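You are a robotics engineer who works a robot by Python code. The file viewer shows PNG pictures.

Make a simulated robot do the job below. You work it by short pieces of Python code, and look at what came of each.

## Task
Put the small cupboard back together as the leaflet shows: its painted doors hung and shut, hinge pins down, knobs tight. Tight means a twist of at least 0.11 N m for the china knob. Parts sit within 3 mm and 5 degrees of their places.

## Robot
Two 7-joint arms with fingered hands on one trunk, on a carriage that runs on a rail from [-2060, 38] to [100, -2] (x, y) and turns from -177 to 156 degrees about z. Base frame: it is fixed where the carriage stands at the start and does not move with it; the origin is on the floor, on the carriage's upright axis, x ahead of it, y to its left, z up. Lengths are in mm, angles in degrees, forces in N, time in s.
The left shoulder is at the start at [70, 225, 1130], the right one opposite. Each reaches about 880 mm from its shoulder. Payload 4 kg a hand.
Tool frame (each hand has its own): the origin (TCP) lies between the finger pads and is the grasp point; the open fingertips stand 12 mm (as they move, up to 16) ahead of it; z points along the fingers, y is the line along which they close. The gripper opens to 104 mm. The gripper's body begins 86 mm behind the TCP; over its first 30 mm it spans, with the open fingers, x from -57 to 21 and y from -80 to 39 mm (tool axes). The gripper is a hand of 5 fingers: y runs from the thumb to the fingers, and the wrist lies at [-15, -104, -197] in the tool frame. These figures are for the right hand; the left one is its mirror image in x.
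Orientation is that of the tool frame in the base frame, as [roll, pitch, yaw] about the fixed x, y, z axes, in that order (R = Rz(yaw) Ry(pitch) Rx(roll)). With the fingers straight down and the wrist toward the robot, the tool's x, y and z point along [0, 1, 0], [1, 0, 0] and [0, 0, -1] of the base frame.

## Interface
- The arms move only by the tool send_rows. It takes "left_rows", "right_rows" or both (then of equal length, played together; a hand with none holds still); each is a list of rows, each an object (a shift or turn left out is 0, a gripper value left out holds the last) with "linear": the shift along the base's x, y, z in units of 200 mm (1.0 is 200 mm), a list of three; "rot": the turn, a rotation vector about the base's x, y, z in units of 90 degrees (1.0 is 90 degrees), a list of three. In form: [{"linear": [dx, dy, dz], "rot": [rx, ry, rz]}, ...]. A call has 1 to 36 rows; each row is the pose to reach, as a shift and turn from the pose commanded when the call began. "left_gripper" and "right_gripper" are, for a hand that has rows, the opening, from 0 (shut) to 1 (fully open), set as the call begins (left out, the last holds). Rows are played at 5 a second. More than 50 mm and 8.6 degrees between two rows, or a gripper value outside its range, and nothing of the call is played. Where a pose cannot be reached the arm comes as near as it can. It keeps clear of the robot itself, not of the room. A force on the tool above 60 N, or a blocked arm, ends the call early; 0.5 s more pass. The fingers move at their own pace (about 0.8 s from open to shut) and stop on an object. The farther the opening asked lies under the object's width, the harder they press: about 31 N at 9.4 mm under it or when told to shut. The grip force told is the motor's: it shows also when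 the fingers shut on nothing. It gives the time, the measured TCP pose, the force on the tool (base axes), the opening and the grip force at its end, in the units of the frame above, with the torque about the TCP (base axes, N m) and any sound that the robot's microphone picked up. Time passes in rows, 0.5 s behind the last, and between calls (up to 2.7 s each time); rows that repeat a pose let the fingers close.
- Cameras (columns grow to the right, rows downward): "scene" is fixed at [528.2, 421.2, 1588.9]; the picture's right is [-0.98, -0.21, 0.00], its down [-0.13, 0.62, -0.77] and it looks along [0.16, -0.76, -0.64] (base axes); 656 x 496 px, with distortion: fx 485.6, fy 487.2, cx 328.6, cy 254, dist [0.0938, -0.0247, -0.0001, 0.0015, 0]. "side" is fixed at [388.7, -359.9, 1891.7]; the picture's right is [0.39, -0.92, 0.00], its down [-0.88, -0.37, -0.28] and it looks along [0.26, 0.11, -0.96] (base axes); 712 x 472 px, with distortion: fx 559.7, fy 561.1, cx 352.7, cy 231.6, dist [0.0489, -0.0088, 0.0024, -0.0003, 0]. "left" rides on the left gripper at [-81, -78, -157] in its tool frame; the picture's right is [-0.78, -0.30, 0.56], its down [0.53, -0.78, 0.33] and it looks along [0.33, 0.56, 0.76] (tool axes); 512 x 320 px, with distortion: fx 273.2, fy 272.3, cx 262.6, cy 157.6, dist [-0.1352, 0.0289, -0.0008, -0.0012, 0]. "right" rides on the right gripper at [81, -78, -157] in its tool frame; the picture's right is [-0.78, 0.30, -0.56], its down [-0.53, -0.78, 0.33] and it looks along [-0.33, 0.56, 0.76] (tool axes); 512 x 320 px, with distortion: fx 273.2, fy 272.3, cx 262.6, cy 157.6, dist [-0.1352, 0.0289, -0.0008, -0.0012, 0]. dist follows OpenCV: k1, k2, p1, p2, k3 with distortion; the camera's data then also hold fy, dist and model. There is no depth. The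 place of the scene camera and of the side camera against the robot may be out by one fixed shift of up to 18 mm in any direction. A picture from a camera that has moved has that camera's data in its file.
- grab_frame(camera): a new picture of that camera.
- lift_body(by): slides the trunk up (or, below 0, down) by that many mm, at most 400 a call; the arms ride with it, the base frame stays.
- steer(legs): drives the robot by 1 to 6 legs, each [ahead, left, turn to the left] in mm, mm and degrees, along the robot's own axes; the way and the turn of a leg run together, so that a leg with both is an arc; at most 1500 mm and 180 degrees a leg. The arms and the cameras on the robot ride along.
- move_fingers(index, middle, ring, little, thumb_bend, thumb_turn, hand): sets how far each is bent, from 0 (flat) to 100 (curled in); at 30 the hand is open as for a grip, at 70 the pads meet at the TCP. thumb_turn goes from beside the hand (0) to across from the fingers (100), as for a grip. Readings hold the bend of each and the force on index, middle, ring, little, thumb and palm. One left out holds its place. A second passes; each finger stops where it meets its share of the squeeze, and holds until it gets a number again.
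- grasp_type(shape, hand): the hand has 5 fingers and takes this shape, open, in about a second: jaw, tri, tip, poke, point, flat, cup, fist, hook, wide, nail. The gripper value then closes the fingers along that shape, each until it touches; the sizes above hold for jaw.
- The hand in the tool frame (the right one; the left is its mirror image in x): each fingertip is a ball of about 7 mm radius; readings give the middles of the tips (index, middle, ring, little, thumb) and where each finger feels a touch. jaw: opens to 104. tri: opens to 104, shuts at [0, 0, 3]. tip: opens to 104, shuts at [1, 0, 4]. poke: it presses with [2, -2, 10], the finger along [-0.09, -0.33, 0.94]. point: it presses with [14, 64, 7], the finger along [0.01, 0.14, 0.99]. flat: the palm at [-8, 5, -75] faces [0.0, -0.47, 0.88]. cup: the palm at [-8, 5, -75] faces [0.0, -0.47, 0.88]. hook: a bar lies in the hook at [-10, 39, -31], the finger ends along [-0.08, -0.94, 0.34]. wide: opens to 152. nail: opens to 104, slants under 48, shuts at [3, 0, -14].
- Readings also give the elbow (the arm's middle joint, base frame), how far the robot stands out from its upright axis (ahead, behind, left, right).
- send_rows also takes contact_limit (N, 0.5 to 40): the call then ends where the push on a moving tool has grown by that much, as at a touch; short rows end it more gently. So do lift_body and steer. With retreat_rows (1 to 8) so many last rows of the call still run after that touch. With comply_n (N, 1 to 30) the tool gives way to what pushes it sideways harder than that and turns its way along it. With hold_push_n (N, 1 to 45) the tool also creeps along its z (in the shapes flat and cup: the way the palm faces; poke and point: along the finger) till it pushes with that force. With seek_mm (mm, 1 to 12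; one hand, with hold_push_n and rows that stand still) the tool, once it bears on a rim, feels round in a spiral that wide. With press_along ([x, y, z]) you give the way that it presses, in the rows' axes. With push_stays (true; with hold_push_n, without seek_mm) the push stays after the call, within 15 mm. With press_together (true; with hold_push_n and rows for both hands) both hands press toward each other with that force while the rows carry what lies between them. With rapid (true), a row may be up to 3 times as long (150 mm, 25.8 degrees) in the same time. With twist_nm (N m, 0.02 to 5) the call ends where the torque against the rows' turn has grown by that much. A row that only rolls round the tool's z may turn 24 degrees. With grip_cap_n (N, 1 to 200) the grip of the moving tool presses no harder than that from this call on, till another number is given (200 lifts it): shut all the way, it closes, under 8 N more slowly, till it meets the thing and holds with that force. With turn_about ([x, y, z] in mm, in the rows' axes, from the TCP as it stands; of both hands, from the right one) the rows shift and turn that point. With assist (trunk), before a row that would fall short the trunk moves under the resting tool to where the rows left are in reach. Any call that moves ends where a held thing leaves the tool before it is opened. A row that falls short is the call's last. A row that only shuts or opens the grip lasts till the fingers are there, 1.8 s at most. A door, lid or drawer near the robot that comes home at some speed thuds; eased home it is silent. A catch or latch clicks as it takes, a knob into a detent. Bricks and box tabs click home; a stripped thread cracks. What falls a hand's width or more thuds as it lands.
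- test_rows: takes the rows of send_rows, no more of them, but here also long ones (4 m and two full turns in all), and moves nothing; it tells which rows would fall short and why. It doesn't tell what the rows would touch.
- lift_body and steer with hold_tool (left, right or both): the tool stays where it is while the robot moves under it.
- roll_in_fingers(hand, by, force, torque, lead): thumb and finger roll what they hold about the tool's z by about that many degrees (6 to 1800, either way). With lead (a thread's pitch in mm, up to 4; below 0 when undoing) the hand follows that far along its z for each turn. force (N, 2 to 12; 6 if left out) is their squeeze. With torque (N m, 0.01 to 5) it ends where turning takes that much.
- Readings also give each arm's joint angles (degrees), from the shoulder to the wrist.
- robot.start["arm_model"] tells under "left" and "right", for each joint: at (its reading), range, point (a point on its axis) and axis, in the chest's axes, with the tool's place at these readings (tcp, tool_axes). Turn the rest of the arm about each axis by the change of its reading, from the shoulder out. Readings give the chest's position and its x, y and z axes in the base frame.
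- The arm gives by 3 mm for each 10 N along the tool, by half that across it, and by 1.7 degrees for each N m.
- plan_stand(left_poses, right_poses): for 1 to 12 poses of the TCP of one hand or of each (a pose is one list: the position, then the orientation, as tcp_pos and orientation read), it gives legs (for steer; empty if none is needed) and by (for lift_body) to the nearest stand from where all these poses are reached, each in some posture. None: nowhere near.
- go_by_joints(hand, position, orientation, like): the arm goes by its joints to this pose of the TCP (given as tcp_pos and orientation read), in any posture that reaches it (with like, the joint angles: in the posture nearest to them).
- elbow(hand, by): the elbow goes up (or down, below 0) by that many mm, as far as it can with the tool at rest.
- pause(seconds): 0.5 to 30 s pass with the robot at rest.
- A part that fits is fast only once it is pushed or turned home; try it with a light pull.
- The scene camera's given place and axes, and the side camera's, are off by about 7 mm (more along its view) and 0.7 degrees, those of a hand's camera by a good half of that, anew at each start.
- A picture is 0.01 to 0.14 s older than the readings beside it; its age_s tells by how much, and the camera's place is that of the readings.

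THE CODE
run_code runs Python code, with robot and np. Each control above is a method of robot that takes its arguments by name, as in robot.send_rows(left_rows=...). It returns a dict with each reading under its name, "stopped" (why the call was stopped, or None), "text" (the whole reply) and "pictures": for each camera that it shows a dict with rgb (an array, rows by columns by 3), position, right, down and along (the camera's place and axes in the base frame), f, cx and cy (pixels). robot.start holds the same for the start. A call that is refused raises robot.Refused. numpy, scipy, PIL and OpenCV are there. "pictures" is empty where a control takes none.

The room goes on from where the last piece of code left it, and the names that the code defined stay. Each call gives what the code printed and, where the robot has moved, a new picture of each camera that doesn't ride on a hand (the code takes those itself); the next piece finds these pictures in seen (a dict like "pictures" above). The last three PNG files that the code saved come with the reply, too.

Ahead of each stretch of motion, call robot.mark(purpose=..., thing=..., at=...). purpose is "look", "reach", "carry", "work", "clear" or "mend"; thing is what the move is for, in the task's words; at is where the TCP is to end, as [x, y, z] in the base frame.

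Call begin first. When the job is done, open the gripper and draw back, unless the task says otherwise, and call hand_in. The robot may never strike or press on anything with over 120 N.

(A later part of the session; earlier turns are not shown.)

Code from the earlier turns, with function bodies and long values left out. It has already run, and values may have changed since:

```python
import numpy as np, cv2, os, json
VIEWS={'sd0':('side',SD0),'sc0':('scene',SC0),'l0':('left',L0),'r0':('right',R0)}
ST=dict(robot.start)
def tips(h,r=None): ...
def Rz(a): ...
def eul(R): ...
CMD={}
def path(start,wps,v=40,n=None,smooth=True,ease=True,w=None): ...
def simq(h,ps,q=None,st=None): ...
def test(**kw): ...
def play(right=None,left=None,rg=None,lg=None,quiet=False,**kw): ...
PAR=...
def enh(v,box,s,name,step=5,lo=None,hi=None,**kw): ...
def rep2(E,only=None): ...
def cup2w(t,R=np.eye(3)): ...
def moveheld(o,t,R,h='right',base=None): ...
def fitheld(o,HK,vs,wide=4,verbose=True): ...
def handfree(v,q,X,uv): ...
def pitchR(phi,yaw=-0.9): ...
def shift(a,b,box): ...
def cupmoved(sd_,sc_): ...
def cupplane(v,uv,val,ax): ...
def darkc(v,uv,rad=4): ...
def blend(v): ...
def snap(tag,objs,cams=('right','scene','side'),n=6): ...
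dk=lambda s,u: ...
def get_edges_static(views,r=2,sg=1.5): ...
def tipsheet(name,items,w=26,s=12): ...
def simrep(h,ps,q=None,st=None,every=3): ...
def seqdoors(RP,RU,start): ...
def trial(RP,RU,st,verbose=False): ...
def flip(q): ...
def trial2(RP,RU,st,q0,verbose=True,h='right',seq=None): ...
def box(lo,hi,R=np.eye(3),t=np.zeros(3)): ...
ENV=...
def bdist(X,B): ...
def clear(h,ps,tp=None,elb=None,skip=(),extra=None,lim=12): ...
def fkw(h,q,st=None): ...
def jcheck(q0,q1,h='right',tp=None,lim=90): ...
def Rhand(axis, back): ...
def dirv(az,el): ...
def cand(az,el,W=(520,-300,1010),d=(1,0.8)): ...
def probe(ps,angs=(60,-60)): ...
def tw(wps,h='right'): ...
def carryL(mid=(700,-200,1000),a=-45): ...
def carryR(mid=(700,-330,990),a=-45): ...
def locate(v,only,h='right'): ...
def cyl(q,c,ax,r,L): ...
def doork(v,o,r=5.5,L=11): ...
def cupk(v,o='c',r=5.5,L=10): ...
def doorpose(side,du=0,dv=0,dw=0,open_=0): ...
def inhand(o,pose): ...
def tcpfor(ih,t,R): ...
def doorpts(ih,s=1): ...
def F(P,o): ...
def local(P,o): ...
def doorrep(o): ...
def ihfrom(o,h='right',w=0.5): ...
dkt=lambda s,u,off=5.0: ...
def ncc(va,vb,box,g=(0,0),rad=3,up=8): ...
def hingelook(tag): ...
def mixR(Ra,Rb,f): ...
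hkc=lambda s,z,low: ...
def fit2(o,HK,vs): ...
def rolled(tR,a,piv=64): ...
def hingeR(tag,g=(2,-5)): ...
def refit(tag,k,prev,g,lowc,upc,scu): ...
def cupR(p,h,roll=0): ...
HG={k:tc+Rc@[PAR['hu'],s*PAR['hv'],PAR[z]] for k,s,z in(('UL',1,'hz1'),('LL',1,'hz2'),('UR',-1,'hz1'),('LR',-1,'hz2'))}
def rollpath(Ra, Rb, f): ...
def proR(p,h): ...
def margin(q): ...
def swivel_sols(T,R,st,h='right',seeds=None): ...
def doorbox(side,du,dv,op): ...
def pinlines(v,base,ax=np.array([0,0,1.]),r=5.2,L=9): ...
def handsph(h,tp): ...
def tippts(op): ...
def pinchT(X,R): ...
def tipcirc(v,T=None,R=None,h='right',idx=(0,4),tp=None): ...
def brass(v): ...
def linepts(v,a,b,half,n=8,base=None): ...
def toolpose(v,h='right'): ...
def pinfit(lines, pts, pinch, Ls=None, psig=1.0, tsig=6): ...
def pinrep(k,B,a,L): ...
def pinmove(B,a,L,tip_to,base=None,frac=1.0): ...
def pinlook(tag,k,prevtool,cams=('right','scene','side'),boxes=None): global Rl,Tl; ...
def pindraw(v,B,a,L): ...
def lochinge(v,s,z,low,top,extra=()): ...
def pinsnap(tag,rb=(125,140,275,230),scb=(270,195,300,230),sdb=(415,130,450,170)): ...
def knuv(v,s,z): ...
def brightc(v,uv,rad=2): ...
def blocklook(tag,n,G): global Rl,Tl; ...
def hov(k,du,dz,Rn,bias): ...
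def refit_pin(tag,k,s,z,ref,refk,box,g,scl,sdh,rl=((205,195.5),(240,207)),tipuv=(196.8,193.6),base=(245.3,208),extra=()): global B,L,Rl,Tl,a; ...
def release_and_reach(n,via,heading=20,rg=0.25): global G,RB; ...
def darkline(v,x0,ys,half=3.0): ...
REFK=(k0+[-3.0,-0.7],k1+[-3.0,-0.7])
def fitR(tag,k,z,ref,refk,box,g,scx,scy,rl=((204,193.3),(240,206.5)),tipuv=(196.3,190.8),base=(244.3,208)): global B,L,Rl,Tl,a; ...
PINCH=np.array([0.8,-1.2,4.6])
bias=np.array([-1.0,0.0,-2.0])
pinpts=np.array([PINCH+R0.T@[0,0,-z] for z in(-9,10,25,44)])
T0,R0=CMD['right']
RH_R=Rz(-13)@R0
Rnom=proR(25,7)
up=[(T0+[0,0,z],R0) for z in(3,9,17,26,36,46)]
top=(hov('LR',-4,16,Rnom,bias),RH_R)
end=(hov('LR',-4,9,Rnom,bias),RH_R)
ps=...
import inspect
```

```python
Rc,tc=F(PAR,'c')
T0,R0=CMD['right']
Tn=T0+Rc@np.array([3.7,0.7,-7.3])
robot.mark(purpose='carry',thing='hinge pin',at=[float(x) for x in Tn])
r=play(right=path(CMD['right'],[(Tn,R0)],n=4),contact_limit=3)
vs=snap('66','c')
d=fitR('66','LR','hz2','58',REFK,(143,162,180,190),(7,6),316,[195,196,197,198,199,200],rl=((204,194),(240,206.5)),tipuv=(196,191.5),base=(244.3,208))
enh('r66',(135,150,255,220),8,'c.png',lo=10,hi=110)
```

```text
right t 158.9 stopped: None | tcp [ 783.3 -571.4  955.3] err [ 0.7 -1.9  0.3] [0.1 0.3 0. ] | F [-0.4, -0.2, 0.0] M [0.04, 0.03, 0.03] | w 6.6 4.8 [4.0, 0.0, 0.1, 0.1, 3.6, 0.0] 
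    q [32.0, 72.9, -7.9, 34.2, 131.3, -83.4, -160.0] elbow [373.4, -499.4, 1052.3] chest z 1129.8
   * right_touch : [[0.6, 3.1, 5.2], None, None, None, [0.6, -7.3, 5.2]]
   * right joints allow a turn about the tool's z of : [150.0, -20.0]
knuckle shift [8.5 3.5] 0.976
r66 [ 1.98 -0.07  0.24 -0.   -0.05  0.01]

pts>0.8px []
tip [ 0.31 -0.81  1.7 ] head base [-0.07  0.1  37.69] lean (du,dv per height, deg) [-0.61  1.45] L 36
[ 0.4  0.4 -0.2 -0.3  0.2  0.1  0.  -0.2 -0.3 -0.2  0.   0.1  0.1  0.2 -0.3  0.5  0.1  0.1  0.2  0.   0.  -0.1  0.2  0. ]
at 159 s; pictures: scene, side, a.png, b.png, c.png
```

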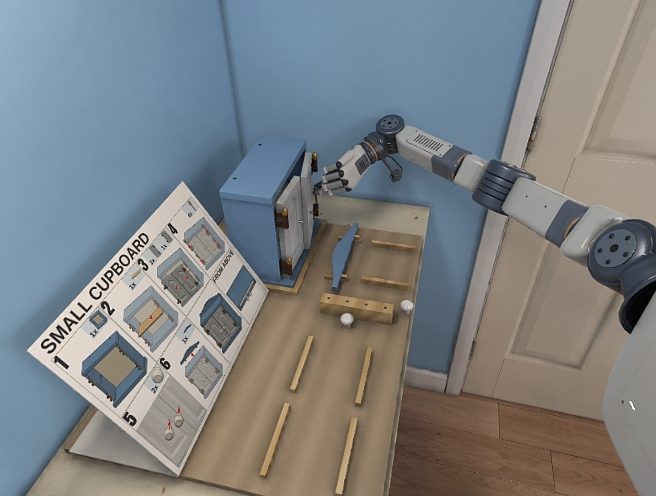

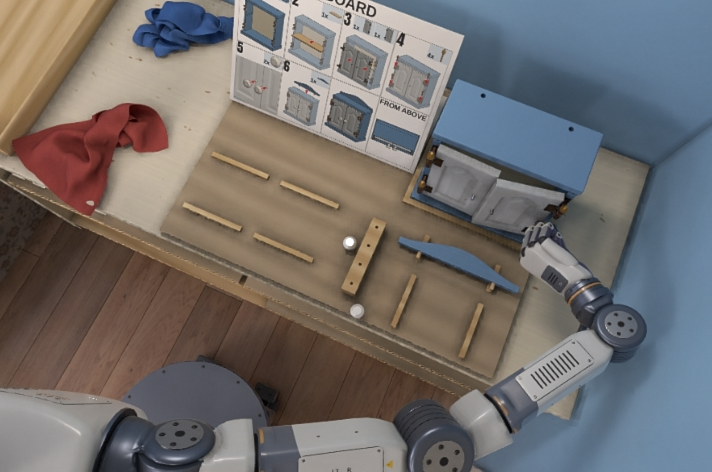

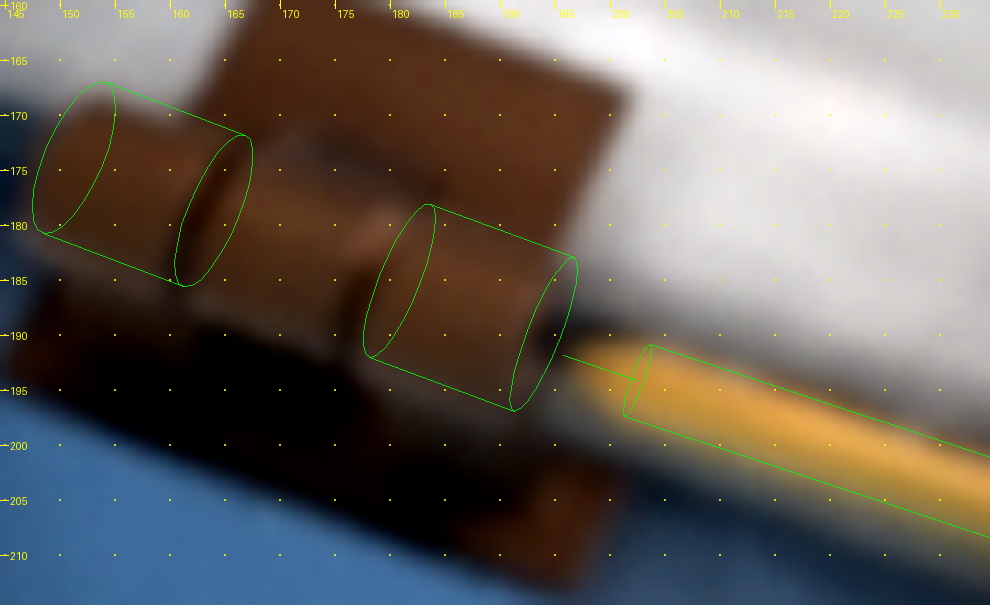

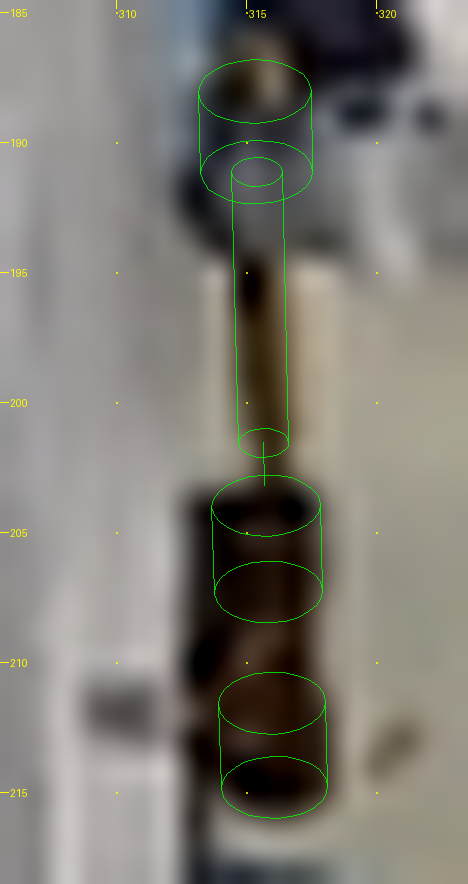

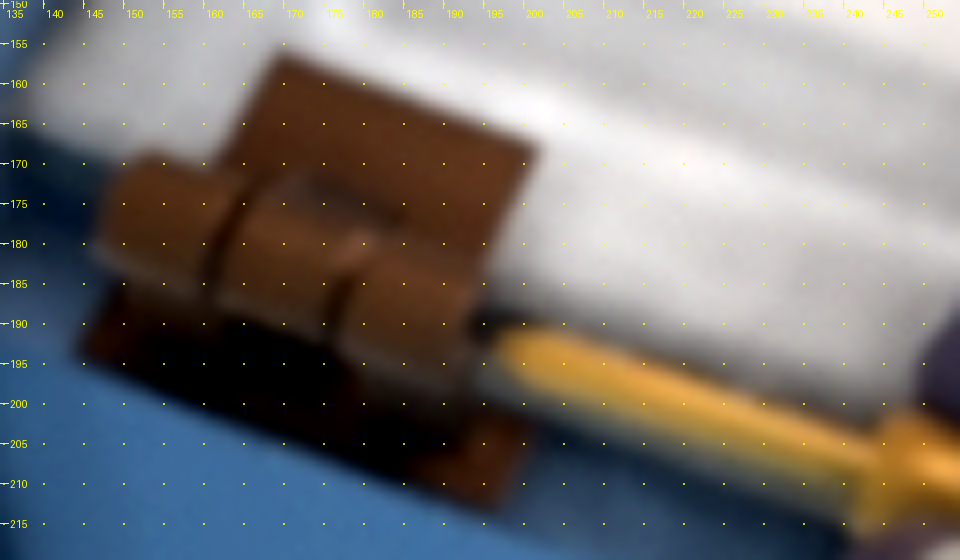

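```python
T0,R0=CMD['right']
Tn=T0+Rc@np.array([-0.1,0.4,-6.3])
robot.mark(purpose='carry',thing='hinge pin',at=[float(x) for x in Tn])
r=play(right=path(CMD['right'],[(Tn,R0)],n=4),contact_limit=3)
vs=snap('67','c')
d,sc=ncc('r66','r67',(152,162,190,190),(7,3),rad=7); print(d,sc)
d2,sc2=ncc('r66','r67',(215,195,255,215),(0,0),rad=4); print('pin',d2,sc2)
enh('r67',(135,150,255,220),8,'c.png',lo=10,hi=110)
enh('sc67',(306,185,324,219),26,'b.png',lo=10,hi=170)
```

```text
right t 160.2 stopped: None | tcp [ 783.3 -569.8  948.5] err [ 0.8 -0.7 -0.2] [0.1 0.3 0. ] | F [0.2, -0.3, -0.8] M [-0.01, -0.01, 0.02] | w 7.1 4.1 [3.8, 0.0, 0.0, 0.0, 3.5, 0.0] 
    q [30.3, 72.7, -7.2, 34.6, 132.0, -83.0, -160.5] elbow [373.2, -498.7, 1048.6] chest z 1129.8
   * right_touch : [[1.2, 4.2, 4.2], None, None, None, [-0.1, -8.1, 5.1]]
   * right joints allow a turn about the tool's z of : [150.0, -20.0]
[6.75 4.  ] 0.991
pin [0.    0.375] 0.966
at 160 s; pictures: scene, side, c.png, b.png
```

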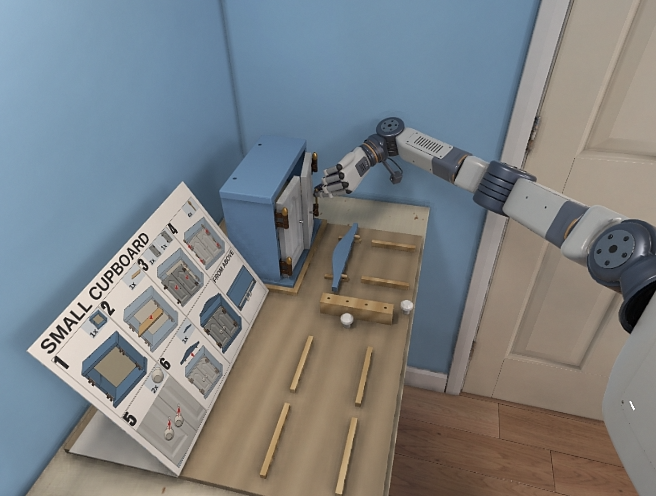

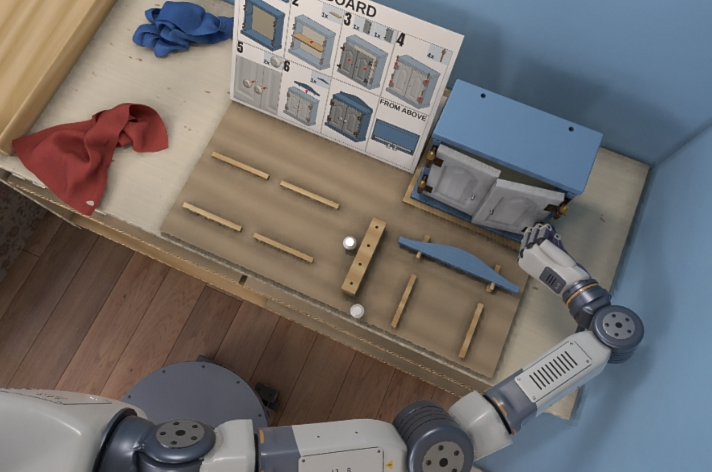

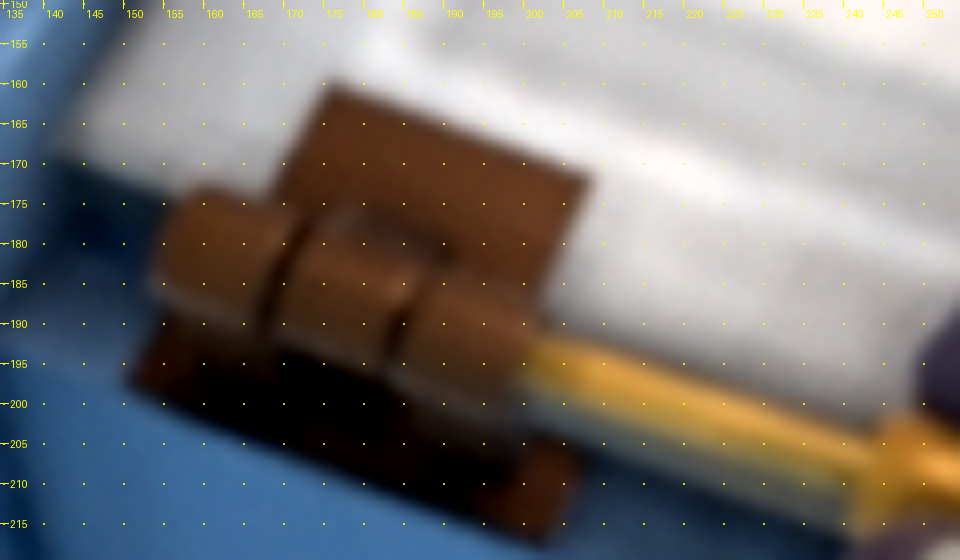

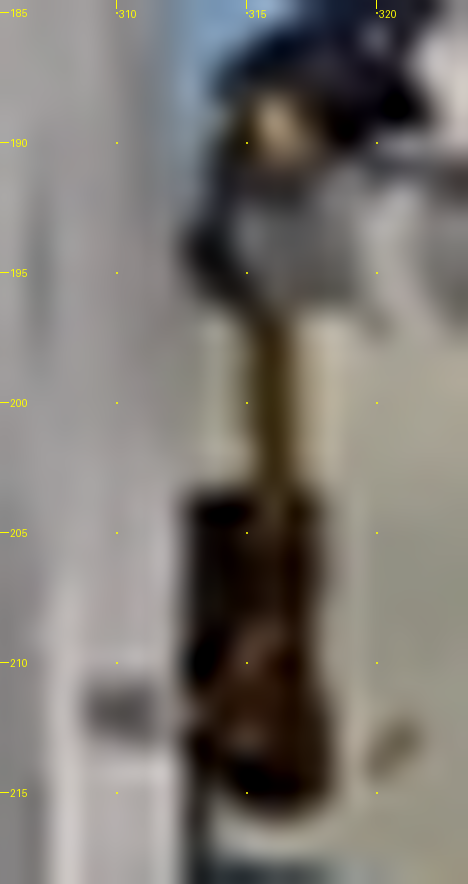

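```python
d,sc=ncc('r58','r67',(143,162,175,190),(15,7.5),rad=7); print(d,sc)
Tl,Rl=lochinge('r67',-1,'hz2',REFK[0]+d,REFK[1]+d)
ln={'r67':linepts('r67',(208,195.5),(240,206.8),7),'sc67':darkline('sc67',316,[197,198,199,200,201,202])}
pts=[('r67',0,(244.3,208.3),1.0)]
B,a,L,res=pinfit(ln,pts,Tl+Rl@PINCH,psig=1.5,Ls=36,tsig=6); pinrep('LR',B,a,L); print(res)
enh('r67',(145,160,235,215),11,'a.png',lines=cupk('r67',r=5.25)+pindraw('r67',B,a,L),lo=10,hi=110)
print(Rc.T@(Tl-HG['LR']), Rc.T@(CMD['right'][0]-HG['LR']))
```

```text
[15.375  7.625] 0.972
r67 [ 2.52  0.05  0.08 -0.   -0.05  0.02]

pts>0.8px []
tip [-0.66 -0.5  -3.92] head base [-1.08  0.67 32.05] lean (du,dv per height, deg) [-0.68  1.87] L 36
[-0.  -0.   0.   0.1  0.1 -0.1 -0.1 -0.  -0.3  0.1 -0.1 -0.1 -0.   0.3  0.  -0.1  0.2 -0.   0.  -0.1  0.3  0. ]
[-5.44490167  1.5740014  42.02464012] [-5.36085941  1.73486211 39.36909023]
at 160 s; pictures: a.png
```

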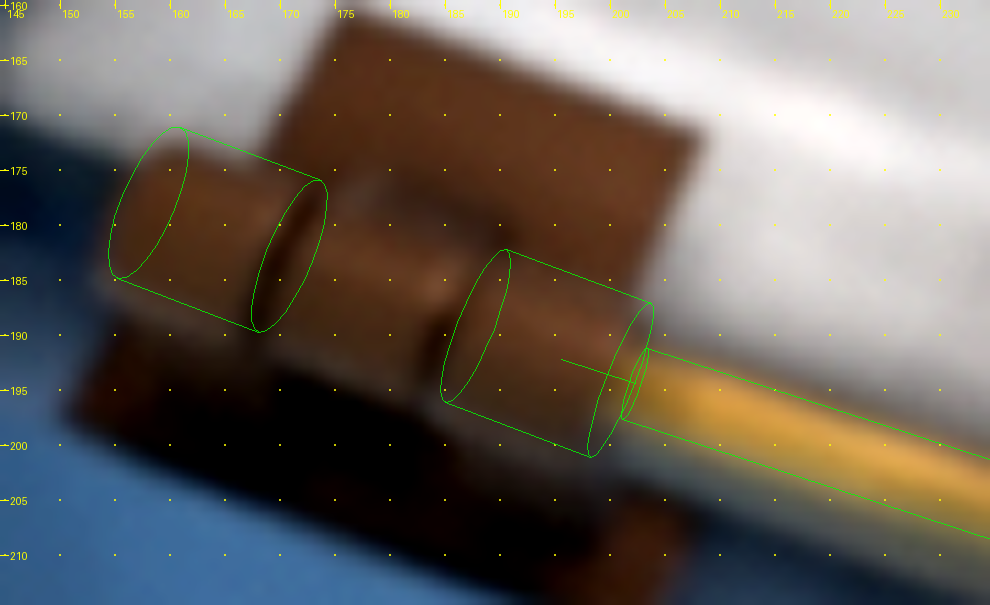

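```python
T0,R0=CMD['right']
dz=np.linspace(0,32.6,15)[1:]
du=np.interp(dz,[0,9,20,32.6],[0,0,0.8,0.8]); dv=np.interp(dz,[0,6,32.6],[0,-0.5,-0.6])
ps=[(T0+Rc@np.array([a_,b_,-c_]),R0) for a_,b_,c_ in zip(du,dv,dz)]
robot.mark(purpose='work',thing='hinge pin',at=[float(x) for x in ps[-1][0]])
r=play(right=ps,contact_limit=6)
vs=snap('68','c')
enh('r68',(165,150,295,240),7,'c.png',lo=10,hi=130)
enh('sc68',(304,185,328,221),24,'b.png',lo=10,hi=170)
```

```text
right t 164.1 stopped: None | tcp [ 783.8 -571.9  916.9] err [ 0.5 -2.2  0.8] [0.1 0.3 0. ] | F [-0.9, 0.1, 1.8] M [-0.02, 0.02, -0.01] | w 7.7 4.6 [3.8, 0.0, 0.0, 0.0, 3.6, 0.1] 
    q [33.3, 69.5, -8.2, 29.0, 129.3, -84.5, -164.8] elbow [386.7, -488.9, 1037.6] chest z 1129.8
   * right_touch : [[0.8, 3.5, 5.2], None, None, None, [-0.2, -6.7, 4.4]]
   * right joints allow a turn about the tool's z of : [150.0, -10.0]
at 164 s; pictures: scene, side, c.png, b.png
```

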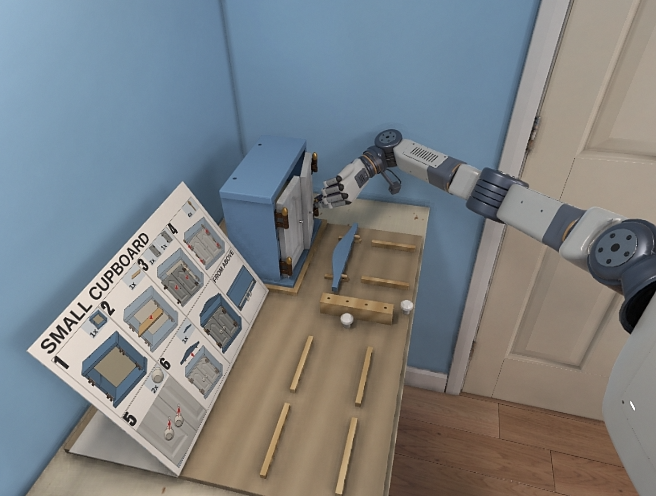

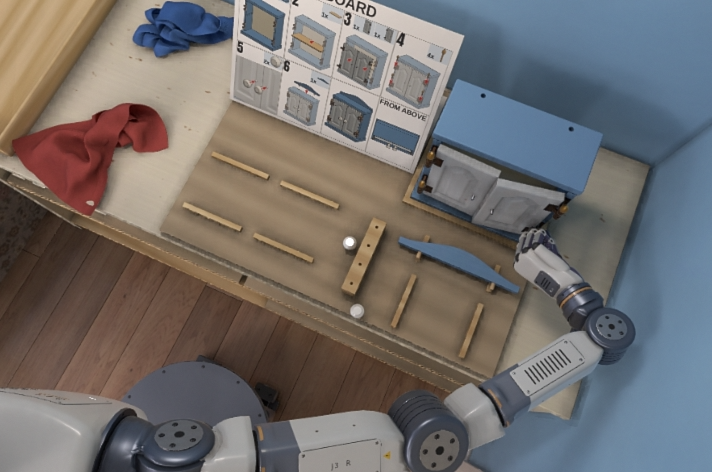

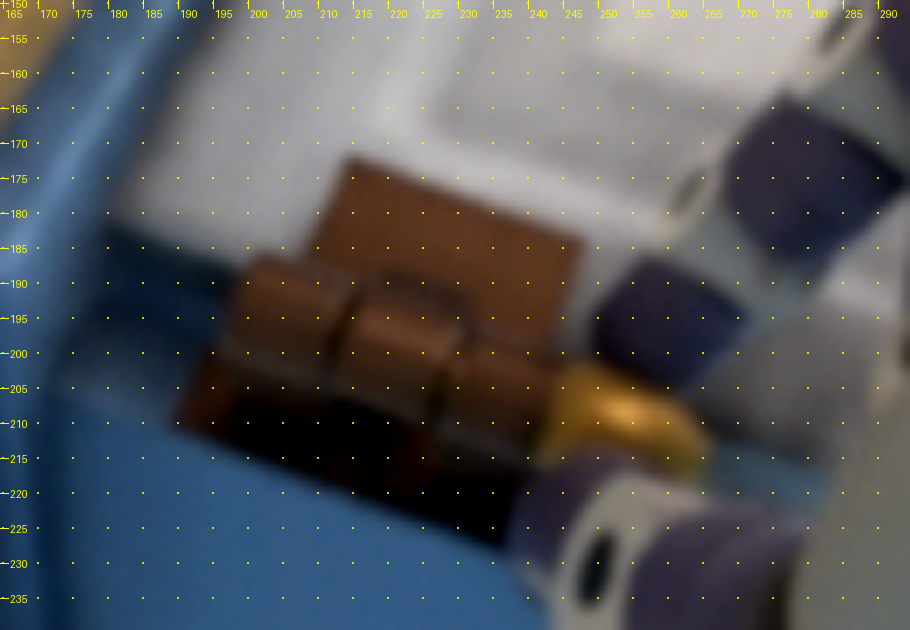

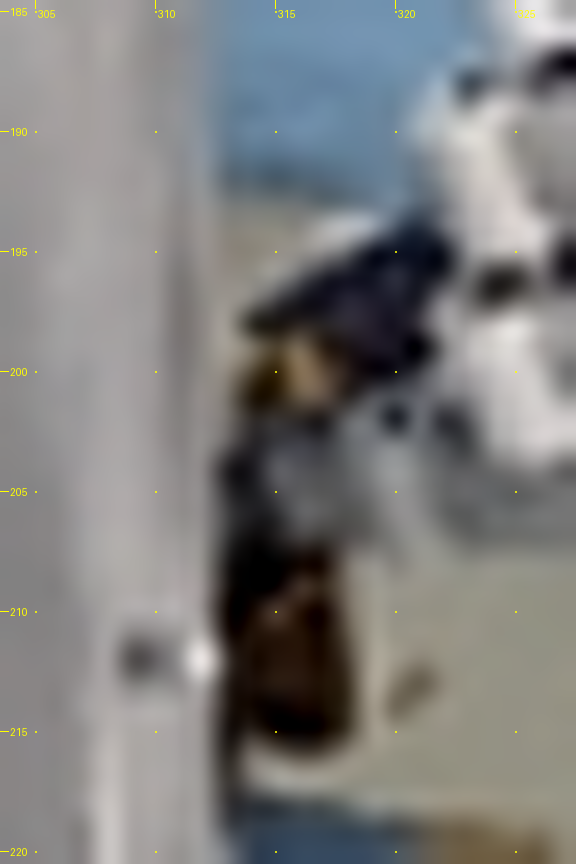

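```python
print({k:round(float(v),2) for k,v in PAR.items()})
print({k:v for k,v in ENV.items()})
enh('sd68',(410,130,590,250),6,'a.png',lo=10,hi=200)
enh('sc68',(265,130,335,290),7,'b.png',lo=10,hi=200)
```

```text
{'cx': 811.0, 'cy': -456.67, 'cz': 855.46, 'cyaw': -1.03, 'tw': 125.36, 'tf': 0.41, 'tb': 108.65, 'th': 222.3, 'tt': 15.89, 'so': 121.42, 'si': 107.67, 'bf': -30.17, 'bw': 128.1, 'g0': 106.25, 'g1': 116.87, 'gd': 113.54, 'back': 100.0, 'hu': -21.14, 'hv': 114.64, 'hz1': 181.77, 'hz2': 53.85, 'du': 96.47, 'dv': 74.87, 'sx': 584.8, 'sy': -460.11, 'sz': 860.84, 'syaw': -1.11, 'sw': 112.91, 'sd': 48.78, 'st': 9.0, 'lx': 653.76, 'ly': 9.72, 'lyaw': -1.07, 'rx': 651.12, 'ry': -134.16, 'ryaw': -1.03, 'dz': 860.44, 'dh': 100.02, 'dw': 54.05, 'dt': 11.85, 'kx': 633.06, 'ky': -291.31, 'kz': 870.43, 'kyaw': -0.98, 'kl': 75.69, 'kw': 13.95, 'kp': 23.03, 'kl_': 10.78, 'A_x': 739.02, 'A_y': -455.88, 'A_z': 970.29, 'A_r': -1.31, 'A_p': -0.57, 'A_w': -1.47, 'B_x': 757.22, 'B_y': -455.91, 'B_z': 973.17, 'B_r': -0.84, 'B_p': 1.22, 'B_w': -1.25, 'C_x': 779.92, 'C_y': -456.31, 'C_z': 970.09, 'C_r': -0.0, 'C_p': 0.7, 'C_w': 0.29, 'D_x': 786.0, 'D_y': -455.58, 'D_z': 968.02, 'D_r': 0.14, 'D_p': -2.08, 'D_w': -1.26, 'E_x': 787.05, 'E_y': -455.29, 'E_z': 966.97, 'E_r': 0.03, 'E_p': 0.84, 'E_w': -1.13, 'G_x': 864.09, 'G_y': -457.59, 'G_z': 968.61, 'G_r': -0.01, 'G_p': 2.42, 'G_w': -0.87, 'Y_dx': -0.73, 'Y_dy': -0.14, 'Y_dw': 0.12, 'du1': 64.19, 'du2': -63.62, 'dkv': 60.03, 'dkz': 8.17, 'H_x': 737.92, 'H_y': -400.61, 'H_z': 999.68, 'H_r': 0.05, 'H_p': 1.03, 'H_w': -0.27, 'I_x': 785.66, 'I_y': -402.2, 'I_z': 959.2, 'I_r': 0.82, 'I_p': 0.92, 'I_w': -0.97, 'J_x': 788.42, 'J_y': -404.19, 'J_z': 954.98, 'J_r': 0.12, 'J_p': -0.23, 'J_w': -1.85, 'K_x': 795.79, 'K_y': -401.4, 'K_z': 956.92,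 'K_r': -0.02, 'K_p': -0.09, 'K_w': -0.55, 'L_x': 797.39, 'L_y': -402.36, 'L_z': 959.1, 'L_r': 0.19, 'L_p': -0.51, 'L_w': -0.05, 'M_x': 650.77, 'M_y': -133.34, 'M_z': 860.33, 'M_r': 1.05, 'M_p': 90.08, 'M_w': -0.71, 'N_x': 763.11, 'N_y': -507.91, 'N_z': 969.16, 'N_r': -0.43, 'N_p': 0.4, 'N_w': 11.73, 'O_x': 770.96, 'O_y': -508.28, 'O_z': 956.87, 'O_r': -0.02, 'O_p': 0.11, 'O_w': 11.0, 'P_x': 784.67, 'P_y': -510.34, 'P_z': 956.26, 'P_r': 0.05, 'P_p': 1.83, 'P_w': 11.07, 'Q_x': 785.29, 'Q_y': -511.51, 'Q_z': 956.28, 'Q_r': 0.04, 'Q_p': 0.33, 'Q_w': 11.15}
{'table': (array([[1., 0., 0.],
       [0., 1., 0.],
       [0., 0., 1.]]), array([782.5,  24. , 761. ]), array([272.5, 776. ,  61. ])), 'board': (array([[1., 0., 0.],
       [0., 1., 0.],
       [0., 0., 1.]]), array([ 779.5, -248.5,  829. ]), array([260.5, 348.5,   7. ])), 'wallR': (array([[1., 0., 0.],
       [0., 1., 0.],
       [0., 0., 1.]]), array([ 350., -829., 1250.]), array([ 850.,   71., 1250.])), 'wallB': (array([[1., 0., 0.],
       [0., 1., 0.],
       [0., 0., 1.]]), array([1130.,    0., 1250.]), array([  70.,  900., 1250.])), 'cup': (array([[ 0.99983752,  0.01802602,  0.        ],
       [-0.01802602,  0.99983752, -0.        ],
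       [-0.        ,  0.        ,  1.        ]]), array([ 865.48925336, -457.65155692,  966.71217756]), array([ 54.5 , 126.  , 111.25])), 'ledge': (array([[ 0.99983752,  0.01802602,  0.        ],
       [-0.01802602,  0.99983752, -0.        ],
       [-0.        ,  0.        ,  1.        ]]), array([ 790.00152075, -456.29059208,  845.46217756]), array([ 21., 140.,  10.])), 'leaflet': (array([[ 0.50786993, -0.        , -0.86143376],
       [ 0.        ,  1.        , -0.        ],
       [ 0.86143376,  0.        ,  0.50786993]]), array([911.19104683, -94.61182744, 971.1506006 ]), array([149.23903868, 220.        ,   3.5       ])), 'block': (array([[1., 0., 0.],
       [0., 1., 0.],
       [0., 0., 1.]]), array([ 633.  , -291.5 ,  852.75]), array([76.  , 14.5 , 17.75])), 'pins': (array([[1., 0., 0.],
       [0., 1., 0.],
       [0., 0., 1.]]), array([ 693.5, -291. ,  878.5]), array([6.5, 7. , 8.5])), 'crest': (array([[1., 0., 0.],
       [0., 1., 0.],
       [0., 0., 1.]]), array([ 710.5, -460. ,  848. ]), array([ 24.5, 120. ,  13. ])), 'bat1': (array([[1., 0., 0.],
       [0., 1., 0.],
       [0., 0., 1.]]), array([ 585. , -391. ,  843.5]), array([55. ,  7. ,  8.5])), 'bat2': (array([[1., 0., 0.],
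       [0., 1., 0.],
       [0., 0., 1.]]), array([ 585. , -534. ,  843.5]), array([55. ,  7. ,  8.5])), 'k1': (array([[1., 0., 0.],
       [0., 1., 0.],
       [0., 0., 1.]]), array([ 647. , -254. ,  849.5]), array([13. , 13. , 14.5])), 'k2': (array([[1., 0., 0.],
       [0., 1., 0.],
       [0., 0., 1.]]), array([ 532. , -319. ,  849.5]), array([13. , 13. , 14.5])), 'tray': (array([[1., 0., 0.],
       [0., 1., 0.],
       [0., 0., 1.]]), array([740., 600., 861.]), array([260., 200.,  39.])), 'h1hz1': (array([[ 0.99983752,  0.01802602,  0.        ],
       [-0.01802602,  0.99983752, -0.        ],
       [-0.        ,  0.        ,  1.        ]]), array([ 799.31612516, -341.83990119, 1020.73573581]), array([13.75,  6.  , 16.5 ])), 'h1hz2': (array([[ 0.99983752,  0.01802602,  0.        ],
       [-0.01802602,  0.99983752, -0.        ],
       [-0.        ,  0.        ,  1.        ]]), array([ 799.31612516, -341.83990119,  892.81051877]), array([13.75,  6.  , 16.5 ])), 'h-1hz1': (array([[ 0.99983752,  0.01802602,  0.        ],
       [-0.01802602,  0.99983752, -0.        ],
       [-0.        ,  0.        ,  1.        ]]), array([ 795.18456036, -571.00266032, 1020.73573581]), array([13.75,  6.  , 16.5 ])), 'h-1hz2': (array([[ 0.99983752,  0.01802602,  0.        ],
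       [-0.01802602,  0.99983752, -0.        ],
       [-0.        ,  0.        ,  1.        ]]), array([ 795.18456036, -571.00266032,  892.81051877]), array([13.75,  6.  , 16.5 ])), 'dow1': (array([[1., 0., 0.],
       [0., 1., 0.],
       [0., 0., 1.]]), array([ 701.5, -384. ,  847.5]), array([33.5,  6. , 12.5])), 'dow2': (array([[1., 0., 0.],
       [0., 1., 0.],
       [0., 0., 1.]]), array([ 701.5, -534.5,  847.5]), array([33.5,  6.5, 12.5])), 'doorL': (array([[ 0.99983752,  0.01802602,  0.        ],
       [-0.01802602,  0.99983752, -0.        ],
       [-0.        ,  0.        ,  1.        ]]), array([ 803.23465258, -401.87029051,  955.96217756]), array([  6.05,  54.05, 100.5 ])), 'studL': (array([[ 0.99983752,  0.01802602,  0.        ],
       [-0.01802602,  0.99983752, -0.        ],
       [-0.        ,  0.        ,  1.        ]]), array([ 791.8527845 , -436.82079951,  951.46217756]), array([5.5, 2.5, 3. ])), 'doorRs': (array([[ 0.        , -0.1902458 , -0.98173649],
       [ 0.        ,  0.98173649, -0.1902458 ],
       [ 1.        ,  0.        ,  0.        ]]), array([ 791.49887384, -508.7015408 ,  956.46217756]), array([100.,  54.,   6.]))}
at 164 s; pictures: a.png, b.png
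```

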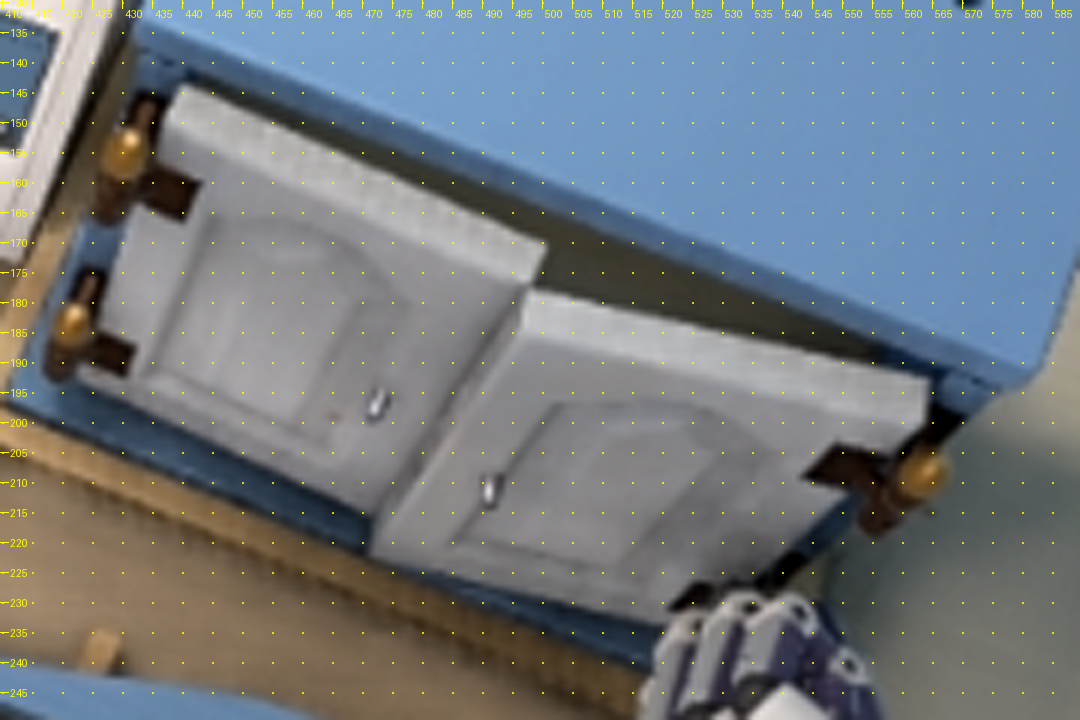

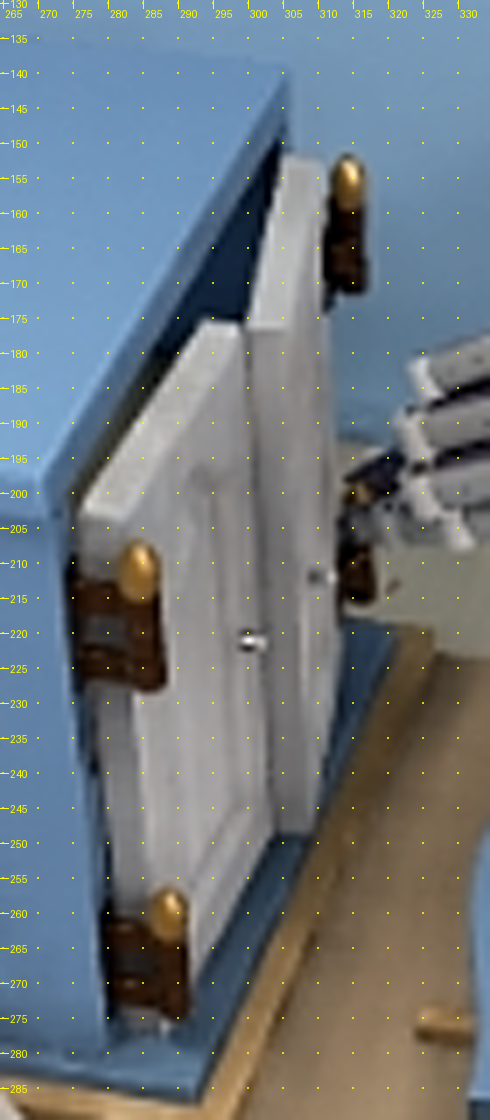

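```python
for nm,uv in dict(Lbl=(440.3,143.6),Lbr=(501,170.3),Lfr=(498,177.5),Lfl=(436.7,150.5),Rbl=(497.7,177.6),Rfl=(496,185),Rbr=(565,193),Rfr=(563.5,200.5)).items(): print(nm,cupplane('sd68',uv,200.7,2))
for nm,uv in dict(Lbl=(276,202.5),Lbr=(294,175.3),Lfr=(299.3,176),Lfl=(283.2,203.8),Rbl=(299.8,176.5),Rfl=(306,176.8),Rbr=(305.3,151.8),Rfr=(311,152.3)).items(): print('sc',nm,cupplane('sc68',uv,200.7,2))
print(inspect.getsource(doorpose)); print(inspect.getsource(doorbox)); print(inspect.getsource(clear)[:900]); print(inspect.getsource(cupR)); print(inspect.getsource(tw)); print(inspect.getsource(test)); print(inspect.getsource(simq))
print(ST['right_fingertips'])
```

```text
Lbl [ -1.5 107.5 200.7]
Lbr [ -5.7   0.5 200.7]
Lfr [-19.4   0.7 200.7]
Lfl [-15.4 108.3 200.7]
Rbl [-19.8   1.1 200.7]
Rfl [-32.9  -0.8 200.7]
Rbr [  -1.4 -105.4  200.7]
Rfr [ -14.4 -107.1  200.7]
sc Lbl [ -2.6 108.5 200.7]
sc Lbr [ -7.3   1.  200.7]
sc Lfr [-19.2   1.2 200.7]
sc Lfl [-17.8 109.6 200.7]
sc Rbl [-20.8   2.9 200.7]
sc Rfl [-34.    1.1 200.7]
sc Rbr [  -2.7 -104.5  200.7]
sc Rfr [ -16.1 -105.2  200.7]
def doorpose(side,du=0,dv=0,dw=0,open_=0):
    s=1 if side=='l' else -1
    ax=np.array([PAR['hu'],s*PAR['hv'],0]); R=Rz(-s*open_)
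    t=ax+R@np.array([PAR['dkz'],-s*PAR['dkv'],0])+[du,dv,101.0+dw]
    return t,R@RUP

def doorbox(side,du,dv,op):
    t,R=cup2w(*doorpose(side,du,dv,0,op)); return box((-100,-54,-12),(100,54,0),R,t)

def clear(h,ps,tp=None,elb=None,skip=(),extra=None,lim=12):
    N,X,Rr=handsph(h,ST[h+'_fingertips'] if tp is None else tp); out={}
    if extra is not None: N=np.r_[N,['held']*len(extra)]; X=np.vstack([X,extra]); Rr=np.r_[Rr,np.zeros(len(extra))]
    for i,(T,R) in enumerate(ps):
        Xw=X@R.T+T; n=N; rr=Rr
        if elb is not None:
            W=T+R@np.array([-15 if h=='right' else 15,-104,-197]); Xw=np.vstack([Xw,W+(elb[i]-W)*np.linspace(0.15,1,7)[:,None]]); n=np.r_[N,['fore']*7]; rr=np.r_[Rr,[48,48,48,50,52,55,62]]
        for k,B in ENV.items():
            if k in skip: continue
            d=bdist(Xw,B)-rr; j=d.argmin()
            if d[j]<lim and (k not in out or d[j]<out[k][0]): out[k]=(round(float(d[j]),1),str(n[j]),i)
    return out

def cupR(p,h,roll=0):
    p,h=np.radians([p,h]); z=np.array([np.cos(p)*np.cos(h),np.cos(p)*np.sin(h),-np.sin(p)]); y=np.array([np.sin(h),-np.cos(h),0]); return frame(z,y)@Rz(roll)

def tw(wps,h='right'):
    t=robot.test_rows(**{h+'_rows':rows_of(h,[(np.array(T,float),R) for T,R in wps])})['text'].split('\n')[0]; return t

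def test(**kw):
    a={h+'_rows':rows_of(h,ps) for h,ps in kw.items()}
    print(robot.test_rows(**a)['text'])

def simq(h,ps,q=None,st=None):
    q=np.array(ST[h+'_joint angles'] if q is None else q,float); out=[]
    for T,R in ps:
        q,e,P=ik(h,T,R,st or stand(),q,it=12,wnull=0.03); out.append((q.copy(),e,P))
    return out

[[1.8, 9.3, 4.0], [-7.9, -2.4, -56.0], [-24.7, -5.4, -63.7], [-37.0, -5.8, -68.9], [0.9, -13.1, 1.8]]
at 164 s; pictures: none, as the robot has not moved
```

```python
ENV.pop('pins',None)
ENV['doorRs']=doorbox('r',0,0,10.3); ENV['doorL']=doorbox('l',0,0,2.2)
c2w=lambda u,v,w: tc+Rc@np.array([u,v,w],float)
T0,R0=CMD['right']; print(Rc.T@(T0-tc))
Rp=proR(25,2)
ps1=[(T0+Rc@np.array(d_),R0) for d_ in [(0,0,0.3),(-0.5,0,0.8),(-2,0,1.5),(-7,0,2)]]
ps2=path(ps1[-1],[(c2w(-50,-105,62),R0),(c2w(-58,-50,60),mixR(R0,Rp,0.6)),(c2w(-47,0,58),Rp)],v=22)
ps=ps1+ps2
print(len(ps),clear('right',ps[4:],tp=tippts(19)))
test(right=ps)
print([j['range'] for j in robot.start['arm_model']['right']['joints']] if 'joints' in robot.start['arm_model']['right'] else robot.start['arm_model']['right'])
```

```text
[ -25.69668928 -113.50637235   60.61743145]
12 {'wallR': (10.5, 'cuff', 0), 'h-1hz2': (5.8, 'th', 0), 'doorRs': (5.1, 'th', 7)}
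every row is in reach
right fingertips at the last pose, as now bent (base frame): [[768.0, -448.0, 911.0], [718.0, -462.0, 945.0], [719.0, -464.0, 963.0], [719.0, -465.0, 976.0], [767.0, -470.0, 912.0]]
{'at': [15.24, 100.44, 19.29, 107.56, 98.42, -84.46, 20.82], 'range': [[-66.0, 170.0], [-23.0, 147.0], [-147.0, 147.0], [2.0, 144.0], [-164.0, 164.0], [-115.0, 115.0], [-172.0, 172.0]], 'point': [[70.0, -155.0, 0.0], [70.0, -225.0, 0.0], [65.1, -325.3, 17.8], [70.3, -558.2, 70.7], [156.4, -540.4, 126.8], [330.7, -463.4, 231.8], [363.8, -463.4, 187.9]], 'axis': [[0.0, -1.0, 0.0], [-0.9648, 0.0, -0.2628], [-0.0476, -0.9835, 0.1748], [-0.5628, 0.171, 0.8087], [0.8012, 0.3538, 0.4827], [0.2838, -0.9347, 0.2141], [0.6018, -0.0002, -0.7986]], 'slides': [False, False, False, False, False, False, False], 'tcp': [435.2, -448.4, 34.6], 'tool_axes': [[0.0001, 1.0, -0.0001], [1.0, -0.0001, 0.0], [0.0, -0.0001, -1.0]]}
at 164 s; pictures: scene, side
```

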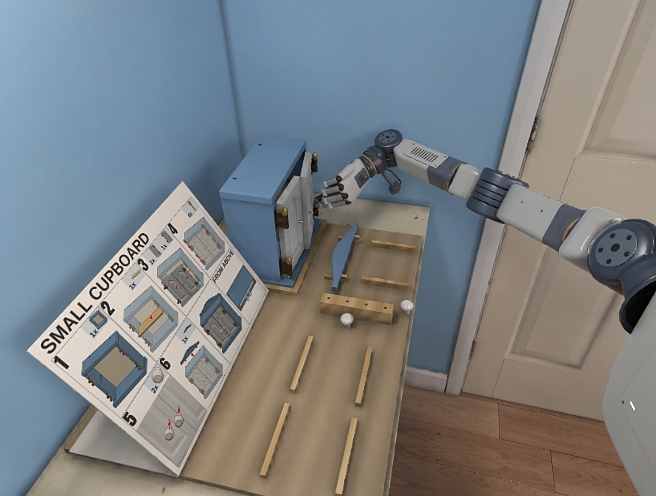

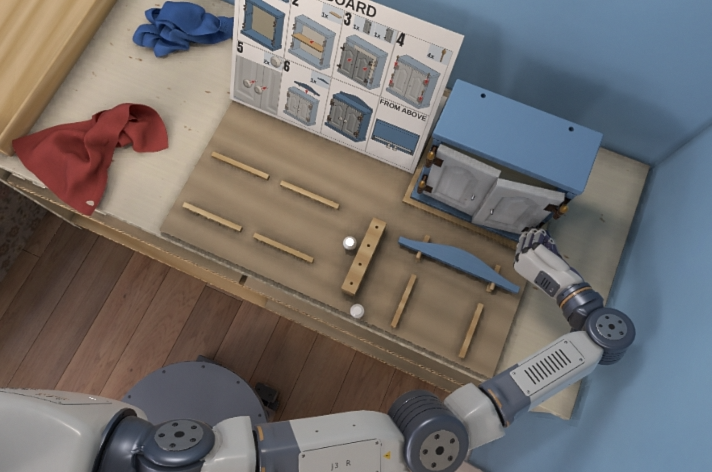

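```python
ps1=[(T0+Rc@np.array(d_),R0) for d_ in [(0,0,0.3),(-0.5,0,0.8),(-3,0,1.5),(-10,0,2),(-19,1,2)]]
robot.mark(purpose='clear',thing='hinge pin',at=[float(x) for x in ps1[-1][0]])
r=play(right=ps1,rg=0.18)
ps2=path(CMD['right'],[(c2w(-56,-85,62),R0),(c2w(-60,-35,60),mixR(R0,Rp,0.7)),(c2w(-48,0,58),Rp)],v=24)
print(len(ps2),clear('right',ps2))
robot.mark(purpose='reach',thing='doors',at=[float(x) for x in ps2[-1][0]])
r=play(right=ps2)
print((tips('right')-tc)@Rc)
vs=snap('69','c')
enh('r69',(0,0,512,320),2,'a.png',lo=0,hi=220)
enh('sd69',(410,130,590,260),6,'b.png',lo=10,hi=200)
enh('sc69',(265,130,345,290),7,'c.png',lo=10,hi=200)
```

```text
right t 166.3 stopped: None | tcp [ 765.3 -570.4  917.9] err [ 1.  -2.  -0.2] [0.1 0.3 0. ] | F [-0.2, 0.8, 0.1] M [0.01, 0.01, -0.02] | w 20.0 0.0 [0.0, 0.0, 0.0, 0.1, 0.0, 0.0] 
    q [16.3, 72.6, 0.3, 38.6, 136.9, -80.3, -163.3] elbow [350.9, -503.1, 1037.6] chest z 1129.8
   * right joints allow a turn about the tool's z of : [150.0, -20.0]
7 {'h-1hz2': (11.5, 'th', 0), 'doorRs': (6.6, 'th', 6)}
right t 168.1 stopped: None | tcp [ 764.6 -458.6  913.2] err [ 1.6 -2.8 -0.3] [-0.   0.2 -0.2] | F [-0.1, 0.1, -0.1] M [0.0, 0.01, -0.01] | w 20.0 0.1 [0.0, 0.1, 0.0, 0.0, 0.0, 0.0] 
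    q [-17.7, 65.6, 28.2, 78.6, 127.3, -53.2, -143.5] elbow [279.5, -510.6, 1000.0] chest z 1130.9
   * right joints allow a turn about the tool's z of : [170.0, -280.0]
[[-43.67981658  14.28445088  54.63298457]
 [-85.14774209  -9.17723428  86.29006093]
 [-84.99213022 -11.45969203 103.29171296]
 [-85.45366455 -12.4734631  117.23729485]
 [-42.81892515 -20.01393027  56.1593909 ]]
at 168 s; pictures: scene, side, a.png, b.png, c.png
```

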